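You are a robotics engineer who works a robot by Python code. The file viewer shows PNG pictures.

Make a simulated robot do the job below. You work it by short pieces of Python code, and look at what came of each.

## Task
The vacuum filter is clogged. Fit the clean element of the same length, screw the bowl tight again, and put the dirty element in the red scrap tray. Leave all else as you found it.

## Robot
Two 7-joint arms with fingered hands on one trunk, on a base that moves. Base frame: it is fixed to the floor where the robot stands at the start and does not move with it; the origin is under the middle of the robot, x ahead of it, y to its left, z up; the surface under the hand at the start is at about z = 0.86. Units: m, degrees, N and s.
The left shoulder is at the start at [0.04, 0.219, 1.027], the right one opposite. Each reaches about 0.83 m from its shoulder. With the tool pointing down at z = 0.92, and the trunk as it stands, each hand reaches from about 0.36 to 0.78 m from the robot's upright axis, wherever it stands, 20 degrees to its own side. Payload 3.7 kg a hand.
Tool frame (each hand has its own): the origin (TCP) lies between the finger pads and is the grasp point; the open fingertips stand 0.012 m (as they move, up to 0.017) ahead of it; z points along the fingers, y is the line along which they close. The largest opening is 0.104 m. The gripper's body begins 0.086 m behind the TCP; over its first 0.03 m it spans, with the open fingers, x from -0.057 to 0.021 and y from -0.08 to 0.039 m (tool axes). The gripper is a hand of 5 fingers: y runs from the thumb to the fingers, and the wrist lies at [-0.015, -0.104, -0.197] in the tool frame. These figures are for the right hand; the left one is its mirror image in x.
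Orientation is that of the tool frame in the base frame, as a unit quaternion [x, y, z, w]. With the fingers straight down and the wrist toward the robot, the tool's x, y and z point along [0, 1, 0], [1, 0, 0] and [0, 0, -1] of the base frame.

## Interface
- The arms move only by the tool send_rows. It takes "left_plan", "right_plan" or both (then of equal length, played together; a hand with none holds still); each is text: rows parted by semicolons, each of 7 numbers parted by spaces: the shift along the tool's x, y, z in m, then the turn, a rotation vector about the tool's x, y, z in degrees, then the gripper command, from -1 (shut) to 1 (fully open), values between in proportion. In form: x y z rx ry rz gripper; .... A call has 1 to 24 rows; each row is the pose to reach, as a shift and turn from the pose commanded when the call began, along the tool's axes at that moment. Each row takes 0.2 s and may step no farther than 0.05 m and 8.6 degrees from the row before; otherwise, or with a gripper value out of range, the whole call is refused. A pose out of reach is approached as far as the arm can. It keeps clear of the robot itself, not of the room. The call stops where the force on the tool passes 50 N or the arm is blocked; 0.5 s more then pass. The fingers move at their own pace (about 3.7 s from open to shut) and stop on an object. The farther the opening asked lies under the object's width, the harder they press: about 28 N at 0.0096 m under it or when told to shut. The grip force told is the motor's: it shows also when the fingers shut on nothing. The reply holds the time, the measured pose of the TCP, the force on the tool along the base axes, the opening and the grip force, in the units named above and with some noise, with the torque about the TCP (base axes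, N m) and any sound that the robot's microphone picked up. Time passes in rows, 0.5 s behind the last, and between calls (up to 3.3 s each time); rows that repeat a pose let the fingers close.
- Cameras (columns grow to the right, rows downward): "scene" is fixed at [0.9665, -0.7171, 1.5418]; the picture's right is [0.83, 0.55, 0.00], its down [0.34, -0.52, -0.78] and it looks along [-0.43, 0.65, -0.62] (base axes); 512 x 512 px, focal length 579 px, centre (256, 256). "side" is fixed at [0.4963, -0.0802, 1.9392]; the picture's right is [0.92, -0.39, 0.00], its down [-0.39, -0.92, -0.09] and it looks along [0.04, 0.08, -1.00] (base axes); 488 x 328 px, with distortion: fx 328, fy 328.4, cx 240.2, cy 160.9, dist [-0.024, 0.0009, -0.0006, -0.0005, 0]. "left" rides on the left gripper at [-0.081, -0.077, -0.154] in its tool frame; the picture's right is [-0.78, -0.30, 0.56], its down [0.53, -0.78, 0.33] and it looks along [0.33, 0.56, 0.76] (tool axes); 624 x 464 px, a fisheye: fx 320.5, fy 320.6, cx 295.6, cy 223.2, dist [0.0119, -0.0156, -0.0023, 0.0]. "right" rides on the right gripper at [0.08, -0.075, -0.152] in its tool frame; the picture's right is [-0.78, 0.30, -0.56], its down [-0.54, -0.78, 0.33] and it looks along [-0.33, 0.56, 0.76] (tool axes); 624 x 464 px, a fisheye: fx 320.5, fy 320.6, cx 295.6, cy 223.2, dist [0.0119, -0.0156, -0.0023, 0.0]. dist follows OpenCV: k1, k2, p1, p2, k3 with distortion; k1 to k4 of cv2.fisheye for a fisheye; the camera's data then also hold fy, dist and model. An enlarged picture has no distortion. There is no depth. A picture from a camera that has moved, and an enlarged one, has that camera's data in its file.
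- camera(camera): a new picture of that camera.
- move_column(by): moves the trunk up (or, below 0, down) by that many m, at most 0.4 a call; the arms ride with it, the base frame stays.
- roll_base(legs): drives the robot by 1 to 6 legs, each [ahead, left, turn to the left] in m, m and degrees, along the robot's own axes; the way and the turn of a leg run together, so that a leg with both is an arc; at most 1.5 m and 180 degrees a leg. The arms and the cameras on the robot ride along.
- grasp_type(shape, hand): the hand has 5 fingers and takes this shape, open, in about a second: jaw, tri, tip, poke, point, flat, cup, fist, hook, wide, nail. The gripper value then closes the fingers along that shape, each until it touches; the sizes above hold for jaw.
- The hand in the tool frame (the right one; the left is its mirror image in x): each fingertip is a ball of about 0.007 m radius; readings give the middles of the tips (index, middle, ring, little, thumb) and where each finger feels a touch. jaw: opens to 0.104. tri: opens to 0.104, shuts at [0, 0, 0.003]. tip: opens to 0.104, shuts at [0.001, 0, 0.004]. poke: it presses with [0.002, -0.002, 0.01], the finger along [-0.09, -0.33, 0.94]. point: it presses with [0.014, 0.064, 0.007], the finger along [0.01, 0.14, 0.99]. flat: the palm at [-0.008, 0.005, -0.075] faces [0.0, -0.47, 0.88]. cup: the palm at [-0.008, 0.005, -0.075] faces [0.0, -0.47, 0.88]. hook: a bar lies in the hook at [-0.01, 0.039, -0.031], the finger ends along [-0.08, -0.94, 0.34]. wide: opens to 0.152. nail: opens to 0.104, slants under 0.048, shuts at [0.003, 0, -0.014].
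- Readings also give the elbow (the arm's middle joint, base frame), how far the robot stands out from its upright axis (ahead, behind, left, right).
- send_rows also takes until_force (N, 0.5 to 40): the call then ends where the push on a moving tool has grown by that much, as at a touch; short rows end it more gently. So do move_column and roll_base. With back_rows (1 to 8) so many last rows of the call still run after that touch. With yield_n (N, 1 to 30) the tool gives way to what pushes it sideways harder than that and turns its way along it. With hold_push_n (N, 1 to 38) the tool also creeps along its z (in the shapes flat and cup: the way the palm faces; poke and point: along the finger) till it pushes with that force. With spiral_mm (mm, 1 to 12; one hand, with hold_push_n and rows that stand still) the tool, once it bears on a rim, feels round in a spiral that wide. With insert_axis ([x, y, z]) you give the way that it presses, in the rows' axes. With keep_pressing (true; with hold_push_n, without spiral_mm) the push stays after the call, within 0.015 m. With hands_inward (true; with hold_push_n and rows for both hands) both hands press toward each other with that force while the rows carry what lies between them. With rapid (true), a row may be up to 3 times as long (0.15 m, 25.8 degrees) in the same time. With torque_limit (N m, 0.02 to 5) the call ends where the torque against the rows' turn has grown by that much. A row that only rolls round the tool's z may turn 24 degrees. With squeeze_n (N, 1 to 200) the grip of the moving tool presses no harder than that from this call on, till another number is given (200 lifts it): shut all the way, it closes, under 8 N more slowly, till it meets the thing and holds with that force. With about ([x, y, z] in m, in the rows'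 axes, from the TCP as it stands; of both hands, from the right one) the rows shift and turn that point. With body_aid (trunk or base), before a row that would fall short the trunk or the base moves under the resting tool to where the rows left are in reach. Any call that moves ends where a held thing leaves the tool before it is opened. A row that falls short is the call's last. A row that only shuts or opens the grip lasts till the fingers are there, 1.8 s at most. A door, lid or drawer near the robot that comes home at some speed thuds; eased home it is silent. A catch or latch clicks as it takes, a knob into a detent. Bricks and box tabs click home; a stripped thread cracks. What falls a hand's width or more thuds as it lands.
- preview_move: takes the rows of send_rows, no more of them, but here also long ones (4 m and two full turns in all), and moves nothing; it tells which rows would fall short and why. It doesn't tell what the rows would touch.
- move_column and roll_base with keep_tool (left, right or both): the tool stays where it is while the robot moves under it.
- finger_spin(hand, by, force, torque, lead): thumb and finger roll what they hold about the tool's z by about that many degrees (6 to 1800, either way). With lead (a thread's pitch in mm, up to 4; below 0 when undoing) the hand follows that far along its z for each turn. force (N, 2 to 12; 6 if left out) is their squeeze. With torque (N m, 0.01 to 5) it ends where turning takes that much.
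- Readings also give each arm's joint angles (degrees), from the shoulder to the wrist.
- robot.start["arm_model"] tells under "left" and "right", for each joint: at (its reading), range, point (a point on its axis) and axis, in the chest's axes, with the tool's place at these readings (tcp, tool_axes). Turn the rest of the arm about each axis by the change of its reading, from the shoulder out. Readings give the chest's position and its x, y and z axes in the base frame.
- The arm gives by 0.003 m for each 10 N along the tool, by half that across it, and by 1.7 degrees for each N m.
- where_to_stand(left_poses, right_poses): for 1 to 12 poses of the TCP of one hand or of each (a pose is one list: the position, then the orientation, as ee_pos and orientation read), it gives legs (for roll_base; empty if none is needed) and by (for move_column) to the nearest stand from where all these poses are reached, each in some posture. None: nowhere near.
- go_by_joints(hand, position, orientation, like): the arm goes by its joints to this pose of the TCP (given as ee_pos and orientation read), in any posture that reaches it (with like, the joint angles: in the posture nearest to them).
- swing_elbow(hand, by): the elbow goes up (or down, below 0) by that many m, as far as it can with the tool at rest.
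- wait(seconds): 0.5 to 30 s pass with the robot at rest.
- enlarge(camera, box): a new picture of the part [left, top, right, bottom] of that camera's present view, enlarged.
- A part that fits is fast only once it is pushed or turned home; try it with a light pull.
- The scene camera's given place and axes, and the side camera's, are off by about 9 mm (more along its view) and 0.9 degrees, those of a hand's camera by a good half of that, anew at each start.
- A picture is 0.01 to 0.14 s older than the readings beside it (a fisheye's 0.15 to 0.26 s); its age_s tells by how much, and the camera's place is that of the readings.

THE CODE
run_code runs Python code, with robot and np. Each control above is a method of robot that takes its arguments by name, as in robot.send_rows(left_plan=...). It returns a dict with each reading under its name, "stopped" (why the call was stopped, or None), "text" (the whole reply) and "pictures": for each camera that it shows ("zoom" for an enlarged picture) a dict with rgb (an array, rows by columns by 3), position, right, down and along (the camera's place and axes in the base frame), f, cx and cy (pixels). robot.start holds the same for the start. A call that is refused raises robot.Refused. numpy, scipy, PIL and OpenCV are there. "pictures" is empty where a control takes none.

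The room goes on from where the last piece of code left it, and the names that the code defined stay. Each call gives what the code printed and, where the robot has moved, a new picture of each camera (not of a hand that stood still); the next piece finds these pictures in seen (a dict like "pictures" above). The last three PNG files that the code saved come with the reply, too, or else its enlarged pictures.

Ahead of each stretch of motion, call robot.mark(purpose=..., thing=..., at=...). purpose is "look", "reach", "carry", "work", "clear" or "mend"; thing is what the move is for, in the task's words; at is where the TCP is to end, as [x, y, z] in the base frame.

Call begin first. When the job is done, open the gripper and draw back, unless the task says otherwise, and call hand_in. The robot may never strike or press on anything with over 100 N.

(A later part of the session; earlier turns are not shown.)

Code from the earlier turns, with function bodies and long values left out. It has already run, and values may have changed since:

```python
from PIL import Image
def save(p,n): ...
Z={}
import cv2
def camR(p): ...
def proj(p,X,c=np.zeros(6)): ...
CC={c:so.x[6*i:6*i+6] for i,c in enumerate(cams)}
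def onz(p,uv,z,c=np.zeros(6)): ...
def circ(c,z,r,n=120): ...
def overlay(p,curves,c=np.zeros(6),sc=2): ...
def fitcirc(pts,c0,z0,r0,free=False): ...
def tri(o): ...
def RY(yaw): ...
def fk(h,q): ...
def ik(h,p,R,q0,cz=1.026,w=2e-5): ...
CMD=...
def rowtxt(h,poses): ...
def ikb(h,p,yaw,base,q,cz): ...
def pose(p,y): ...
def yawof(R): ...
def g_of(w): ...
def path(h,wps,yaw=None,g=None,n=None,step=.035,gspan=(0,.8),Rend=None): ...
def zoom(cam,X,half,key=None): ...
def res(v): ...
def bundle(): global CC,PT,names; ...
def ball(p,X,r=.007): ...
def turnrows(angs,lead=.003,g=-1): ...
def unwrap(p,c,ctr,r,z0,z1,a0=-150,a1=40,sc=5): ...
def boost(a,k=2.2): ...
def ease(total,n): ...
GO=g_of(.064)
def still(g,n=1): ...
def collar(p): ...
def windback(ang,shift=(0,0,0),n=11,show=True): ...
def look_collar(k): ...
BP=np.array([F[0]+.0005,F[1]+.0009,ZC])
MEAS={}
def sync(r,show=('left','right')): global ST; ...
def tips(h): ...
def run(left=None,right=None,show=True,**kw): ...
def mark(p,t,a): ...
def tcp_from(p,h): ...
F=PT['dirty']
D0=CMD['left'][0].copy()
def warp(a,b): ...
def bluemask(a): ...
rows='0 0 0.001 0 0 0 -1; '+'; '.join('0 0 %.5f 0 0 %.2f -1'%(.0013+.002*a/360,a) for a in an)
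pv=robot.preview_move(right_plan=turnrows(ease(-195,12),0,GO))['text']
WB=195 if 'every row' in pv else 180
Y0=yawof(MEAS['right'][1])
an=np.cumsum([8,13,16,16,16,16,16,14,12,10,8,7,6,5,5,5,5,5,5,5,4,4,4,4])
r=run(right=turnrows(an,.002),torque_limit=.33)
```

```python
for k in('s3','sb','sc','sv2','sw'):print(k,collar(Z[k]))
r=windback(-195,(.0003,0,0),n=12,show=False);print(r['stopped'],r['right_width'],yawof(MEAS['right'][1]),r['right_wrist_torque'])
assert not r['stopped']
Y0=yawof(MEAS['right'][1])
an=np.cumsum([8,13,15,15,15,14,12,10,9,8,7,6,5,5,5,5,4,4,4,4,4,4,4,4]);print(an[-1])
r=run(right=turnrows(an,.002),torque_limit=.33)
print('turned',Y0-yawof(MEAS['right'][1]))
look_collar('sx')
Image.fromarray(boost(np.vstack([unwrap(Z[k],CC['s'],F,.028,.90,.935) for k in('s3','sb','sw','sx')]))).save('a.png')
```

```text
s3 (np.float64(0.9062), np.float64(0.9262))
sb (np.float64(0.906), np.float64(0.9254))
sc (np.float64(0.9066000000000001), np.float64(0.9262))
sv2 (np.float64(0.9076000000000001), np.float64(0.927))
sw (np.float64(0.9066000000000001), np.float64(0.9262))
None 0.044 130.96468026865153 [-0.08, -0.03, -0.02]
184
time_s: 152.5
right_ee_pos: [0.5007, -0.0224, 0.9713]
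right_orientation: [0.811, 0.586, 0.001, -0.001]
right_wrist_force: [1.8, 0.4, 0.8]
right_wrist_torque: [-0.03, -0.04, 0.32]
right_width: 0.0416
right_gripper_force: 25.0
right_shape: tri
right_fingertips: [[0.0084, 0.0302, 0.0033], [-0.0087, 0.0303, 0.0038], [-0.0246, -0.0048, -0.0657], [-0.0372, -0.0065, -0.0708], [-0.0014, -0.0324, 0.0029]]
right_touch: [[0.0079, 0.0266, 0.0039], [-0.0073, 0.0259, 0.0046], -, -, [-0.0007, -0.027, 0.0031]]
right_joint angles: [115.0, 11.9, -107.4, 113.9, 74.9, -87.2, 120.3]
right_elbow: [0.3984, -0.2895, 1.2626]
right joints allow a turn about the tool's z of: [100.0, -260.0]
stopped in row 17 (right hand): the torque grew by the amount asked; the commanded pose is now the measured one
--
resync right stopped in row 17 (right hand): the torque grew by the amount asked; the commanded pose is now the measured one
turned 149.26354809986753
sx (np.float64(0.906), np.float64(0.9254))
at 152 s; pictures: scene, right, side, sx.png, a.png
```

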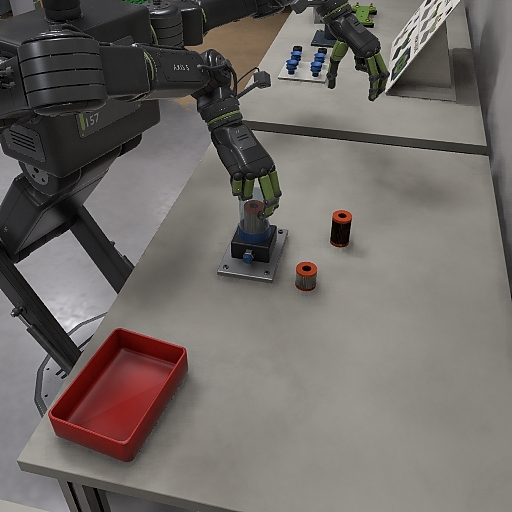

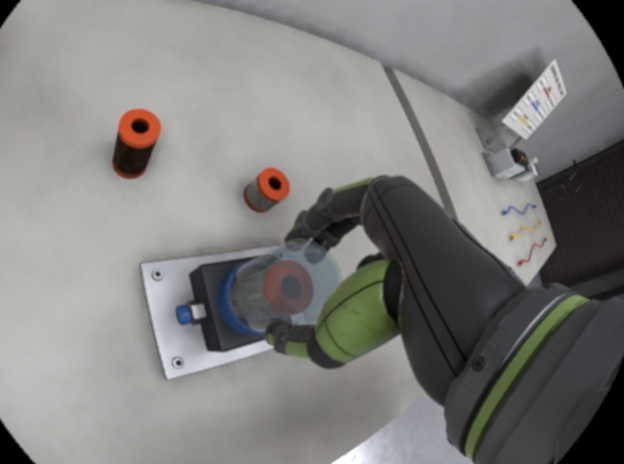

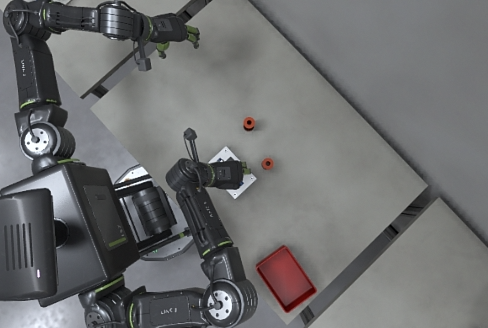

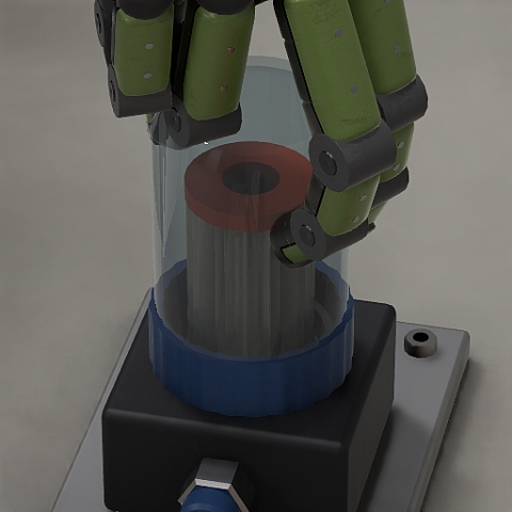

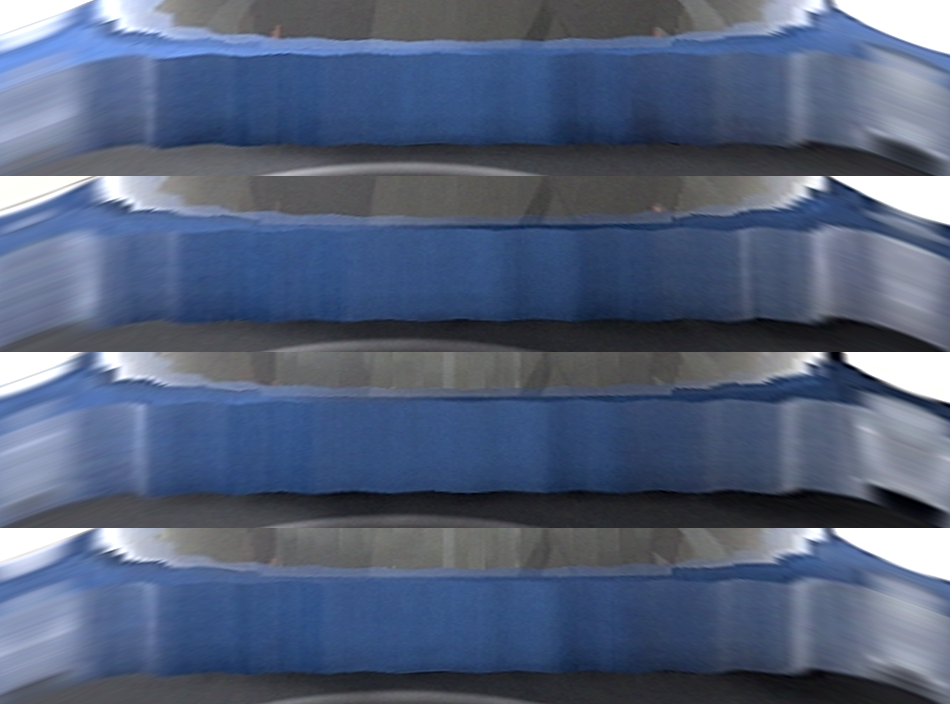

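```python
ks=['s3','sb','sc','sd','sf','sg','sh','si','st','su','sv0','sv1','sv2','sw','sx']
hand=[0,10,190,370,550,730,910,1090,1090,910,730,550,370,161,11.7]
ims=[]
for k,hh in zip(ks,hand):
    zb=collar(Z[k])[0]
    im=boost(unwrap(Z[k],CC['s'],F,.0285,zb-.002,zb+.010),2.8).copy();cv2.putText(im,'%s %.0f'%(k,hh),(350,25),0,.6,(255,255,0),1);ims.append(im)
    u=unwrap(Z[k],CC['s'],F,.028,zb-.003,zb+.003,-115,5,2).astype(float);b=u[...,2]-u[...,0]*.5
    b=(b-b[-5:].mean(0))/(b[:5].mean(0)-b[-5:].mean(0));e=b.sum(0);a=np.arange(-115,5,.5);e=e-np.polyval(np.polyfit(a,e,4),a)
    sp={n:np.sum(e*np.hanning(len(a))*np.exp(1j*n*np.radians(a))) for n in(20,22,24,26)}
    if k=='s3':ref=sp
    print(k,hh,{n:round(abs(v)) for n,v in sp.items()},'lag',round(((hh-np.degrees(np.angle(sp[24]/ref[24]))/24)+7.5)%15-7.5,1))
Image.fromarray(np.vstack(ims)).save('a.png')
```

```text
s3 0 {20: 18, 22: 50, 24: 56, 26: 28} lag 0.0
sb 10 {20: 11, 22: 45, 24: 58, 26: 34} lag 5.7
sc 190 {20: 14, 22: 58, 24: 76, 26: 51} lag 0.6
sd 370 {20: 18, 22: 56, 24: 75, 26: 54} lag -0.5
sf 550 {20: 18, 22: 61, 24: 76, 26: 49} lag 0.8
sg 730 {20: 16, 22: 48, 24: 59, 26: 34} lag 0.2
sh 910 {20: 23, 22: 48, 24: 61, 26: 45} lag 1.9
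si 1090 {20: 27, 22: 58, 24: 77, 26: 58} lag 1.5
st 1090 {20: 16, 22: 42, 24: 54, 26: 35} lag -1.9
su 910 {20: 21, 22: 52, 24: 65, 26: 46} lag -2.1
sv0 730 {20: 13, 22: 42, 24: 52, 26: 30} lag -2.2
sv1 550 {20: 25, 22: 58, 24: 68, 26: 41} lag -1.5
sv2 370 {20: 13, 22: 57, 24: 78, 26: 53} lag -2.1
sw 161 {20: 18, 22: 60, 24: 77, 26: 47} lag -2.0
sx 11.7 {20: 23, 22: 48, 24: 58, 26: 37} lag -4.0
at 152 s; pictures: a.png
```

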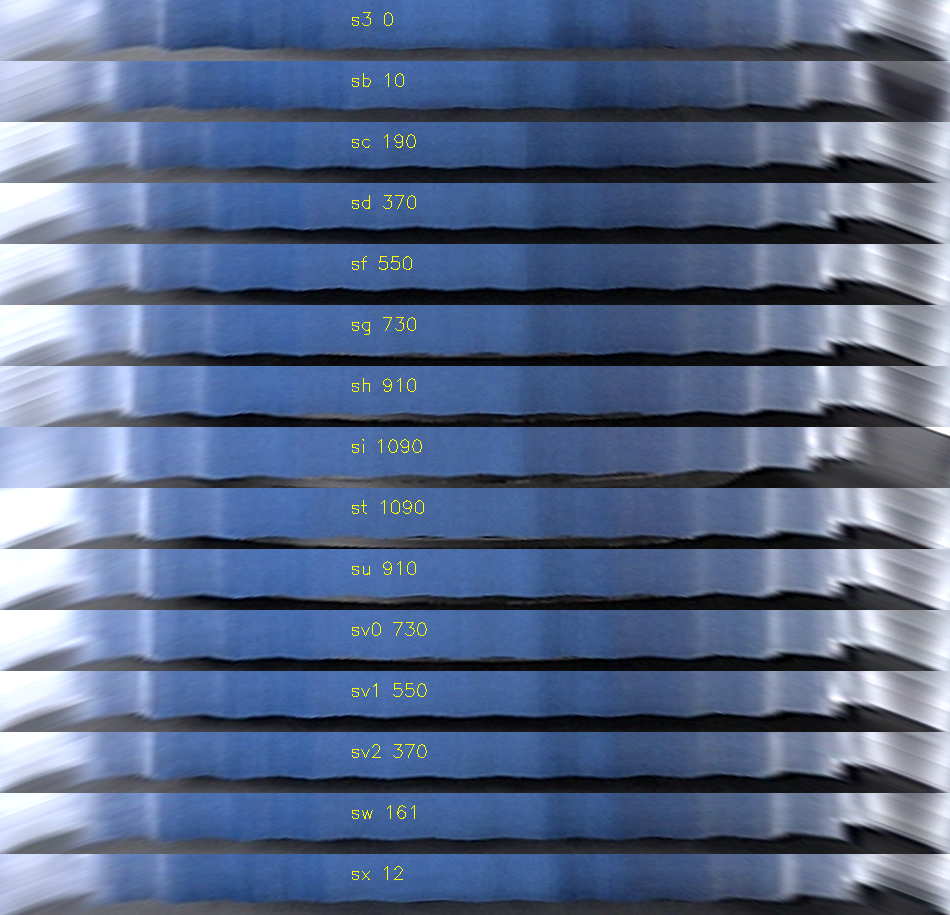

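```python
Y1=yawof(MEAS['right'][1])
r=run(right=turnrows(np.arange(1.5,18.1,1.5),.002),torque_limit=.22)
print('turned',Y1-yawof(MEAS['right'][1]))
look_collar('sy')
def phase(k):
    zb=collar(Z[k])[0]
    u=unwrap(Z[k],CC['s'],F,.028,zb-.003,zb+.003,-115,5,2).astype(float);b=u[...,2]-u[...,0]*.5
    b=(b-b[-5:].mean(0))/(b[:5].mean(0)-b[-5:].mean(0));e=b.sum(0);a=np.arange(-115,5,.5);e=e-np.polyval(np.polyfit(a,e,4),a)
    return np.degrees(np.angle(np.sum(e*np.hanning(len(a))*np.exp(24j*np.radians(a)))/ref[24]))/24%15
print(phase('sx'),phase('sy'))
zoom('right',[.615,.095,.92],50,'ry');zoom('scene',[.615,.095,.92],42,'sz')
```

```text
time_s: 154.2
right_ee_pos: [0.5009, -0.022, 0.9713]
right_orientation: [0.844, 0.537, 0.0, 0.0]
right_wrist_force: [2.0, -0.3, -0.5]
right_wrist_torque: [-0.01, 0.0, 0.54]
right_width: 0.0412
right_gripper_force: 25.2
right_shape: tri
right_fingertips: [[0.0084, 0.0302, 0.0033], [-0.0087, 0.0303, 0.0038], [-0.0246, -0.0048, -0.0657], [-0.0372, -0.0065, -0.0708], [-0.0017, -0.0317, 0.0035]]
right_touch: [[0.0084, 0.0261, 0.0033], [-0.0073, 0.0261, 0.0035], -, -, [-0.0004, -0.0268, 0.0036]]
right_joint angles: [114.6, 9.8, -107.0, 111.5, 77.4, -90.7, 125.2]
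right_elbow: [0.4029, -0.2715, 1.2619]
right joints allow a turn about the tool's z of: [70.0, -260.0]
stopped in row 7 (right hand): the torque grew by the amount asked; the commanded pose is now the measured one
--
resync right stopped in row 7 (right hand): the torque grew by the amount asked; the commanded pose is now the measured one
turned 6.767533262069886
sy (np.float64(0.906), np.float64(0.9254))
0.7494471185944116 10.773698530670554
at 154 s; pictures: scene, right, side, sy.png, ry.png, sz.png
```

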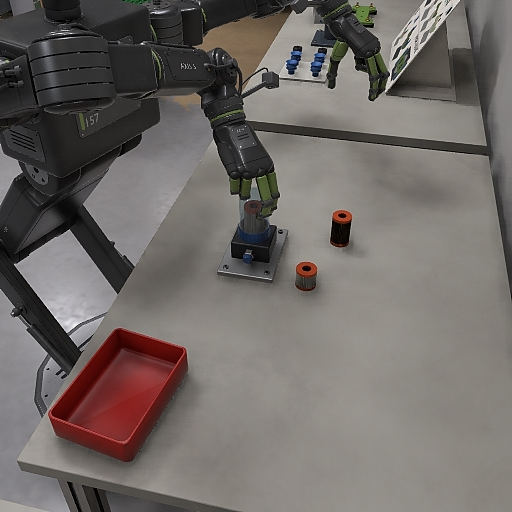

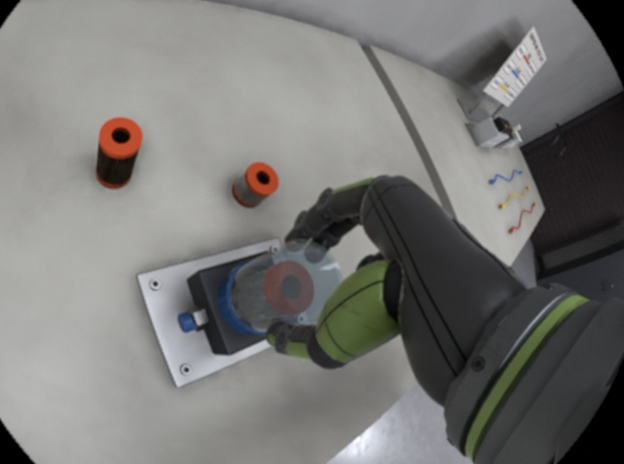

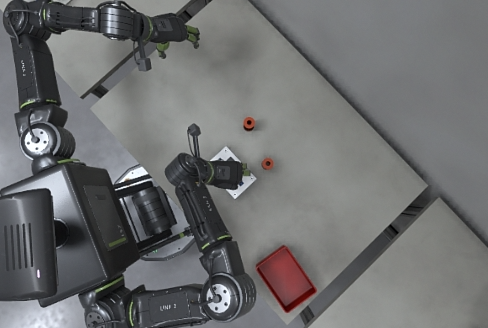

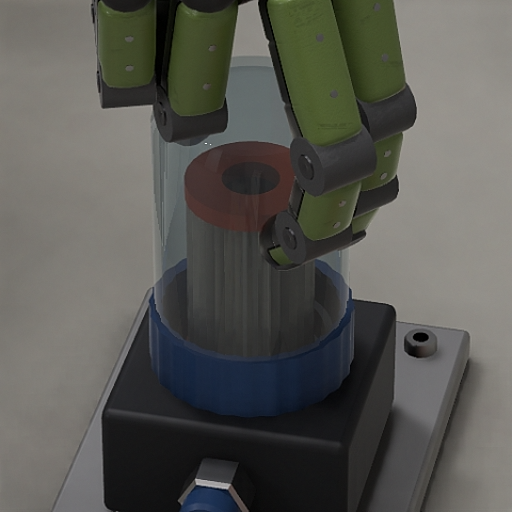

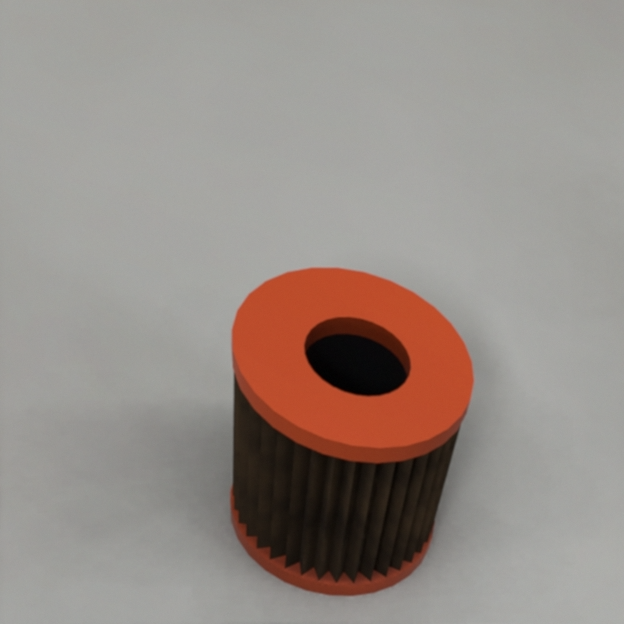

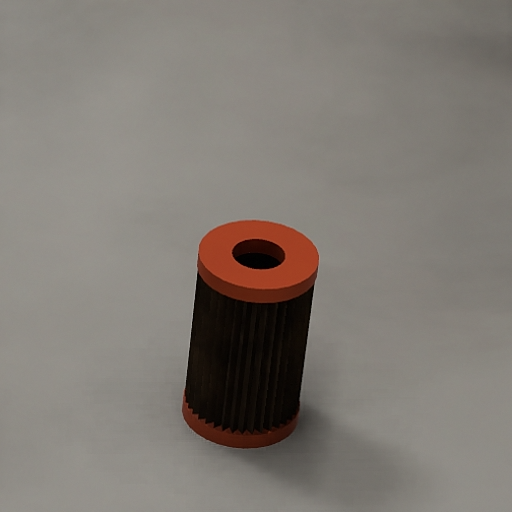

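```python
Xd,e=tri({'ry':(357,356),'sz':(258.5,254)});print(Xd,e,D0)
DG=np.array([Xd[0],Xd[1],.909]);assert np.linalg.norm(DG-D0)<.006
p0=(tcp_from(Z['ry'],'right')+MEAS['right'][0])/2;CMD['right']=(p0,MEAS['right'][1]);print(p0)
mark('clear','bowl',p0+[0,0,.045])
r=run(right=still(g_of(.068)),show=False,squeeze_n=14)
mark('reach','dirty element',DG)
pl=path('right',[p0+[0,0,.032],p0+[.02,.02,.05],DG+[-.022,-.022,.092],DG+[0,0,.04],DG],yaw=25,g=g_of(.056),gspan=(.35,.8),n=15)
pv=robot.preview_move(right_plan=rowtxt('right',pl))['text'];print(pv);assert 'every row' in pv
r=run(right=pl,show=False);assert not r['stopped']
zoom('right',DG,110,'r10');print(tcp_from(Z['r10'],'right'),MEAS['right'][0],r['right_wrist_force'])
if np.linalg.norm(tcp_from(Z['r10'],'right')-DG)<.003:
    r=run(right=still(-1,2))
Z['s11']=robot.enlarge(camera='scene',box=[35,310,205,480])['pictures']['zoom'];save(Z['s11'],'s11.png')
Z['t11']=robot.enlarge(camera='side',box=[222,236,352,323])['pictures']['zoom'];save(Z['t11'],'t11.png')
```

```text
[0.6145 0.0963 0.9197] [-0.2947 -0.8178 -1.4625  0.7668] [0.615  0.095  0.9079]
[ 0.4998 -0.022   0.9709]
every row is in reach
right fingertips at the last pose, as now bent (base frame): [[0.651, 0.119, 0.906], [0.659, 0.103, 0.906], [0.621, 0.068, 0.967], [0.624, 0.057, 0.972], [0.578, 0.076, 0.907]]
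[0.6162 0.0935 0.9092] [0.6171 0.0921 0.9095] [0.5, -0.1, 0.0]
at 159 s; pictures: scene, right, side, r10.png, s11.png, t11.png
```

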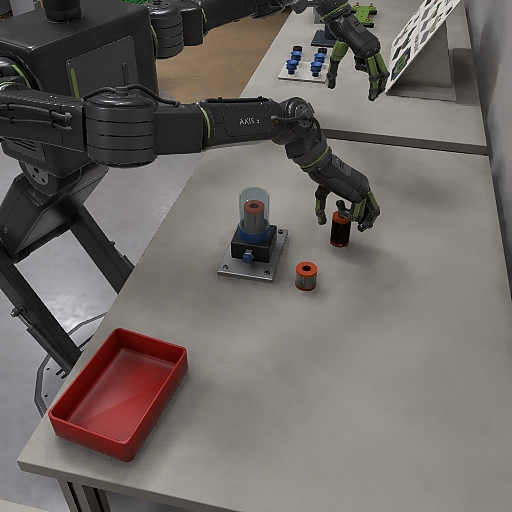

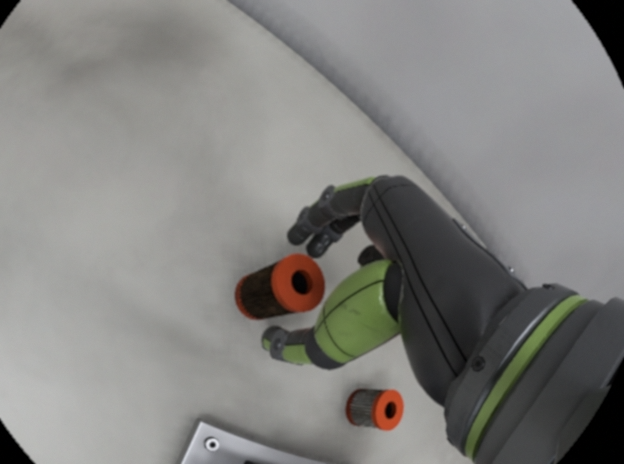

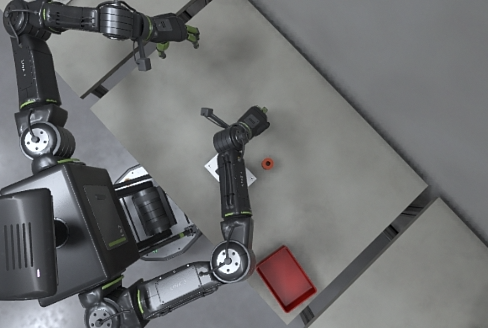

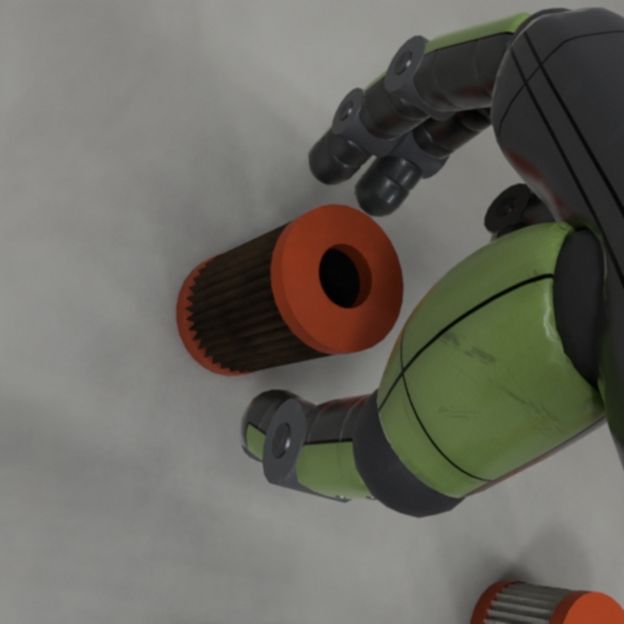

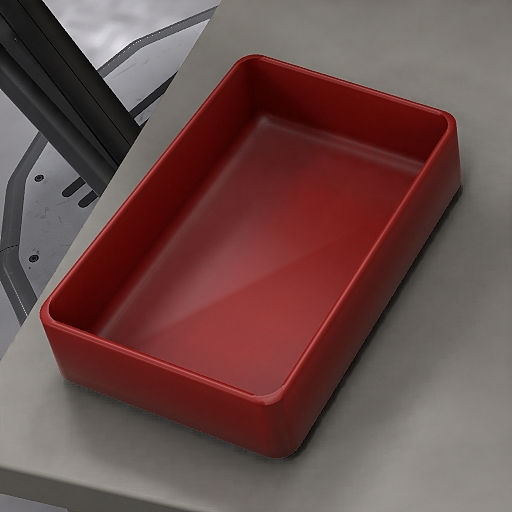

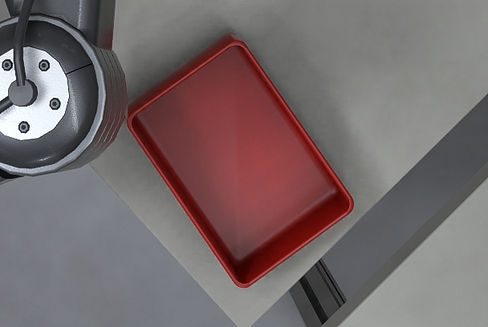

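```python
cs=[tri({'s11':a,'t11':b}) for a,b in[((246,55),(128,117)),((454,116),(238,41)),((274,402),(354,207)),((41,317),(241,287))]]
print(cs);TC=np.mean([c[0] for c in cs],0);print(TC)
tr=tcp_from(Z['r10'],'right');X=onz(Z['r10'],(345,276),.920,CC['r']);print(X,X-tr)
d=X-tr;d[2]=0;assert np.linalg.norm(d)<.006
CMD['right']=(tr,RY(25));DG=tr+d
r=run(right=[(DG,RY(25),-1)]*3)
assert not r['stopped'] and .02<r['right_width']<.036
TP=np.array([TC[0],TC[1],DG[2]+.003])
mark('carry','dirty element',TP)
pl=path('right',[DG+[0,0,.03],[.63,.03,.985],[.625,-.10,.99],[TP[0]+.012,TP[1]+.05,.985],TP+[0,0,.045],TP+[0,0,.007]],yaw=-10,n=20)
pv=robot.preview_move(right_plan=rowtxt('right',pl))['text'];print(pv);assert 'every row' in pv
r=run(right=pl,show=False);assert not r['stopped']
r=run(right='; '.join('0 0 %.4f 0 0 0 -1'%z for z in(.003,.005,.0065,.008,.009)),until_force=2.5)
zoom('right',TP,130,'r12');zoom('scene',TP,80,'s12')
```

```text
[(array([ 0.4592, -0.3282,  0.9037]), array([ 1.7433,  0.1005, -1.2736,  2.6171])), (array([ 0.5703, -0.3046,  0.9061]), array([-0.3719, -0.0034,  0.3152, -0.569 ])), (array([ 0.6058, -0.4649,  0.9053]), array([-0.8196, -0.0391,  0.7393, -1.4784])), (array([ 0.4935, -0.4885,  0.9029]), array([-0.1846, -0.0185,  0.1398, -0.3248]))]
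[ 0.5322 -0.3966  0.9045]
[0.6151 0.0957 0.92  ] [-0.0011  0.0022  0.0108]
time_s: 160.2
right_ee_pos: [0.6158, 0.0954, 0.9102]
right_orientation: [0.545, 0.838, -0.001, 0.0]
right_wrist_force: [0.2, 0.2, -0.2]
right_mean force: [0.24, -0.13, 0.05]
right_wrist_torque: [-0.03, 0.01, 0.0]
right_width: 0.0307
right_gripper_force: 0.1
right_shape: tri
right_fingertips: [[0.0094, 0.0203, 0.0045], [-0.0093, 0.0207, 0.0041], [-0.0247, -0.0063, -0.055], [-0.0369, -0.0079, -0.0623], [0.0008, -0.0259, 0.0037]]
right_touch: [-, [-0.0085, 0.0148, 0.0039], -, -, [0.0, -0.0186, 0.0034]]
right_joint angles: [98.5, 2.0, -106.7, 78.6, 67.6, -55.0, 64.8]
right_elbow: [0.4268, -0.2308, 1.1756]
right joints allow a turn about the tool's z of: [70.0, -80.0]
--
every row is in reach
right fingertips at the last pose, as now bent (base frame): [[0.548, -0.39, 0.914], [0.545, -0.408, 0.914], [0.515, -0.419, 0.973], [0.511, -0.43, 0.98], [0.501, -0.39, 0.915]]
time_s: 166.9
right_ee_pos: [0.5262, -0.3951, 0.9137]
right_orientation: [0.77, 0.638, 0.001, -0.001]
right_wrist_force: [-1.0, -0.1, 0.8]
right_wrist_torque: [-0.01, -0.01, -0.02]
right_width: 0.0246
right_gripper_force: 14.2
right_shape: tri
right_fingertips: [[0.0083, 0.0166, 0.0037], [-0.0097, 0.0194, 0.0036], [-0.0252, -0.0035, -0.0663], [-0.0366, -0.0052, -0.0712], [-0.0002, -0.0245, 0.0033]]
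right_touch: [[0.0054, 0.0133, 0.0035], [-0.0081, 0.0154, 0.0042], -, -, [-0.0017, -0.0184, 0.0023]]
right_joint angles: [108.7, 81.3, -115.1, 118.8, 58.3, -59.8, 58.0]
right_elbow: [0.177, -0.5494, 1.1493]
right joints allow a turn about the tool's z of: [130.0, -200.0]
stopped in row 5 (right hand): the force on the tool changed by as much as was asked; the commanded pose now lies on the row's line, as far along as the tool got
--
resync right stopped in row 5 (right hand): the force on the tool changed by as much as was asked; the commanded pose now lies on the row's line, as far along as the tool got
at 167 s; pictures: scene, right, side, r12.png, s12.png
```

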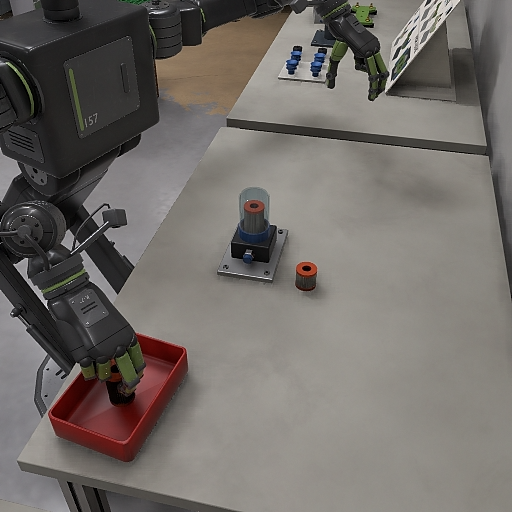

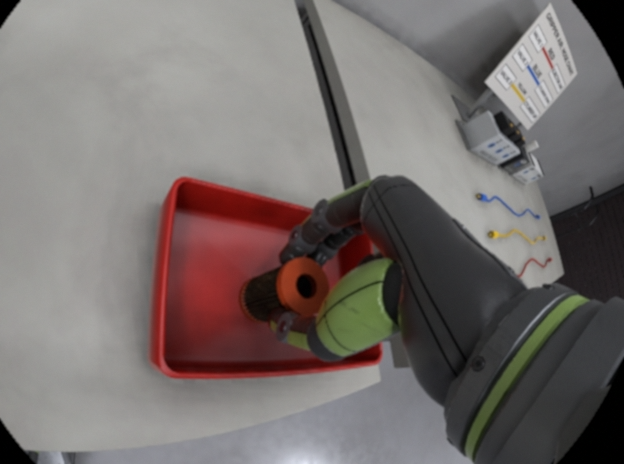

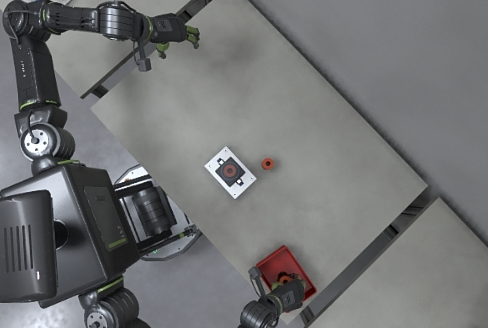

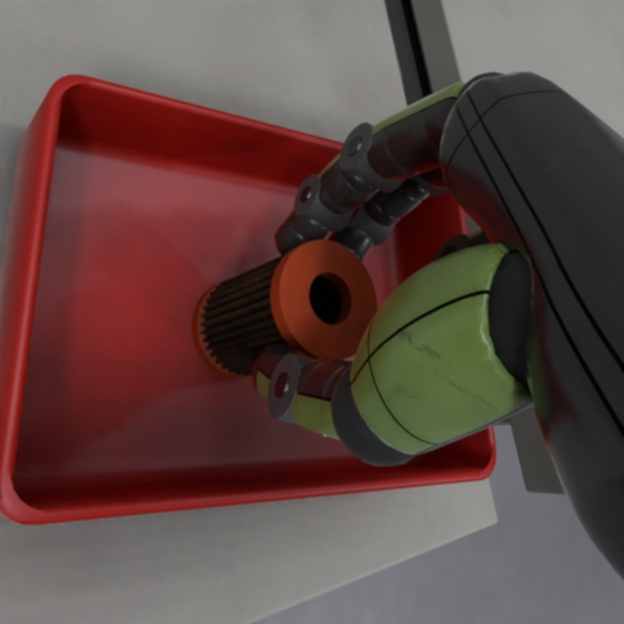

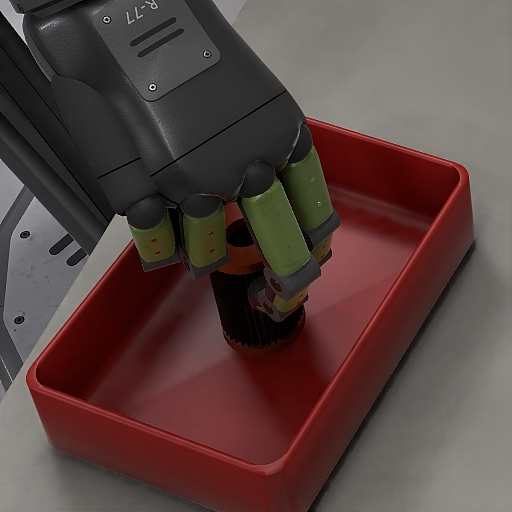

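```python
p0=CMD['right'][0].copy();RP=p0+[-.01,.02,.16]
mark('clear','dirty element',RP)
r=run(right=still(g_of(.052)),show=False)
r=run(right=path('right',[p0+[0,0,.05],RP],yaw=-10,g=1,gspan=(.35,.9),n=8))
Z['sF']=robot.enlarge(camera='scene',box=[205,175,325,295])['pictures']['zoom']
Image.fromarray(np.hstack([Z['s1']['rgb'],Z['sF']['rgb']])).save('a.png')
Z['sG']=robot.enlarge(camera='scene',box=[215,178,295,258])['pictures']['zoom'];print(collar(Z['sG']),collar(Z['s3']),phase('sG'))
Z['sH']=robot.enlarge(camera='scene',box=[35,310,205,480])['pictures']['zoom']
Image.fromarray(np.hstack([Z['s11']['rgb'],Z['sH']['rgb']])).save('b.png')
```

```text
time_s: 170.5
right_ee_pos: [0.5175, -0.3736, 1.0742]
right_orientation: [0.767, 0.641, 0.001, 0.001]
right_wrist_force: [0.6, -1.0, -0.3]
right_wrist_torque: [-0.01, 0.0, -0.01]
right_width: 0.0948
right_gripper_force: 0.2
right_shape: tri
right_fingertips: [[0.0094, 0.059, 0.0025], [-0.0079, 0.0598, 0.0041], [-0.0237, -0.007, -0.055], [-0.0369, -0.0091, -0.0616], [-0.0005, -0.0594, 0.0007]]
right_joint angles: [125.3, 76.7, -102.4, 116.9, 78.7, -82.0, 49.9]
right_elbow: [0.1864, -0.5418, 1.1857]
right joints allow a turn about the tool's z of: [140.0, -160.0]
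--
(np.float64(0.9062), np.float64(0.9258000000000001)) (np.float64(0.9062), np.float64(0.9262)) 10.576885935808324
at 173 s; pictures: scene, right, side, a.png, b.png
```

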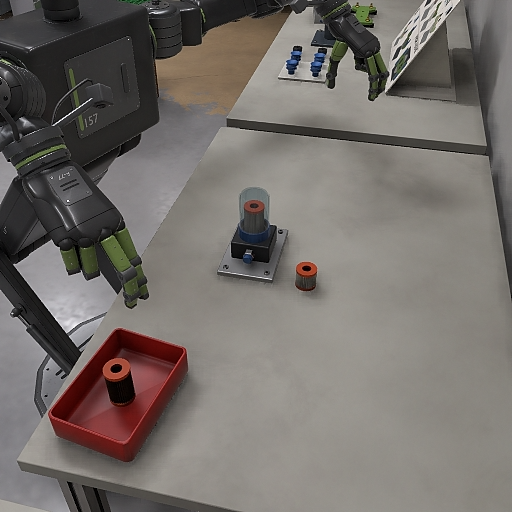

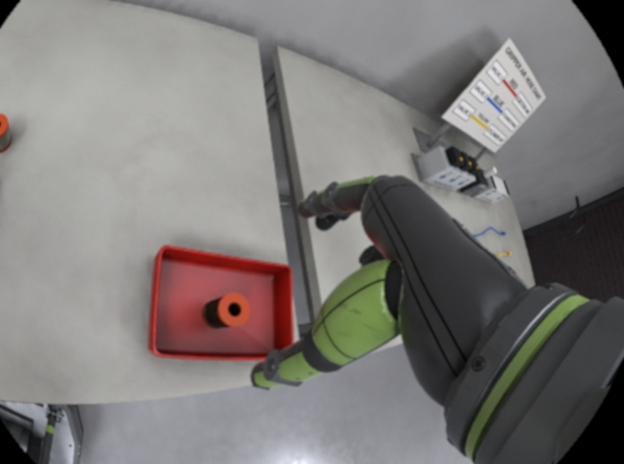

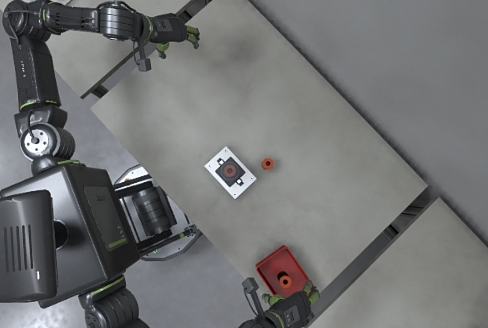

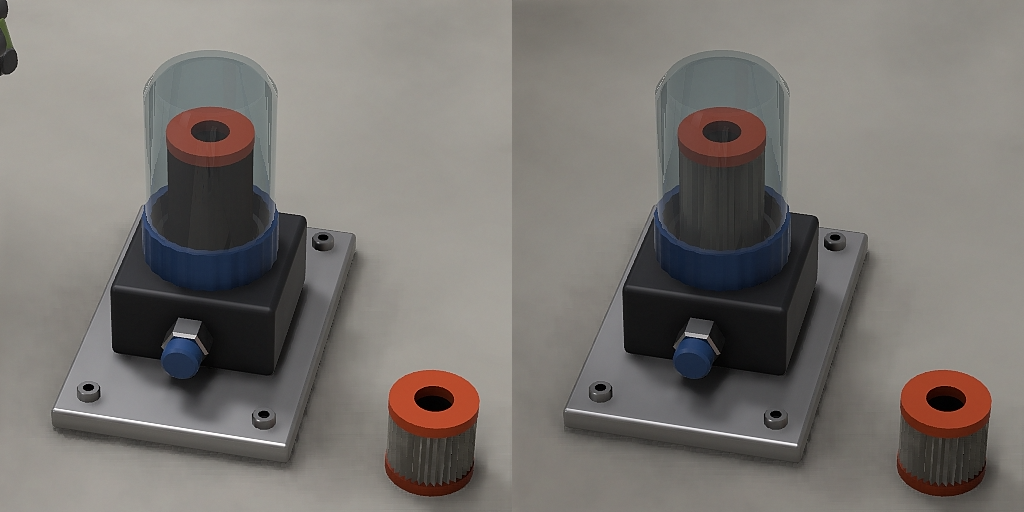

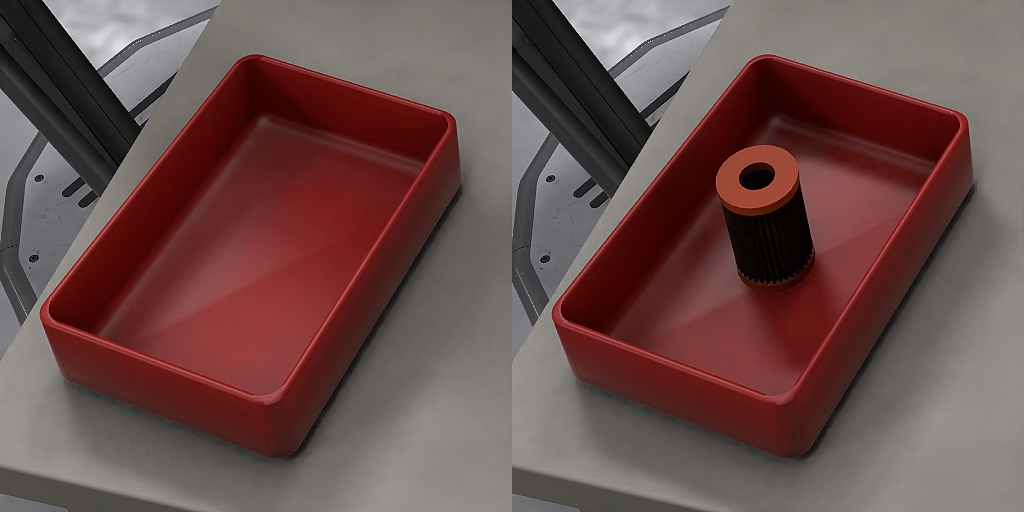

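Request:
hand_in()

```text
Handed in.
```

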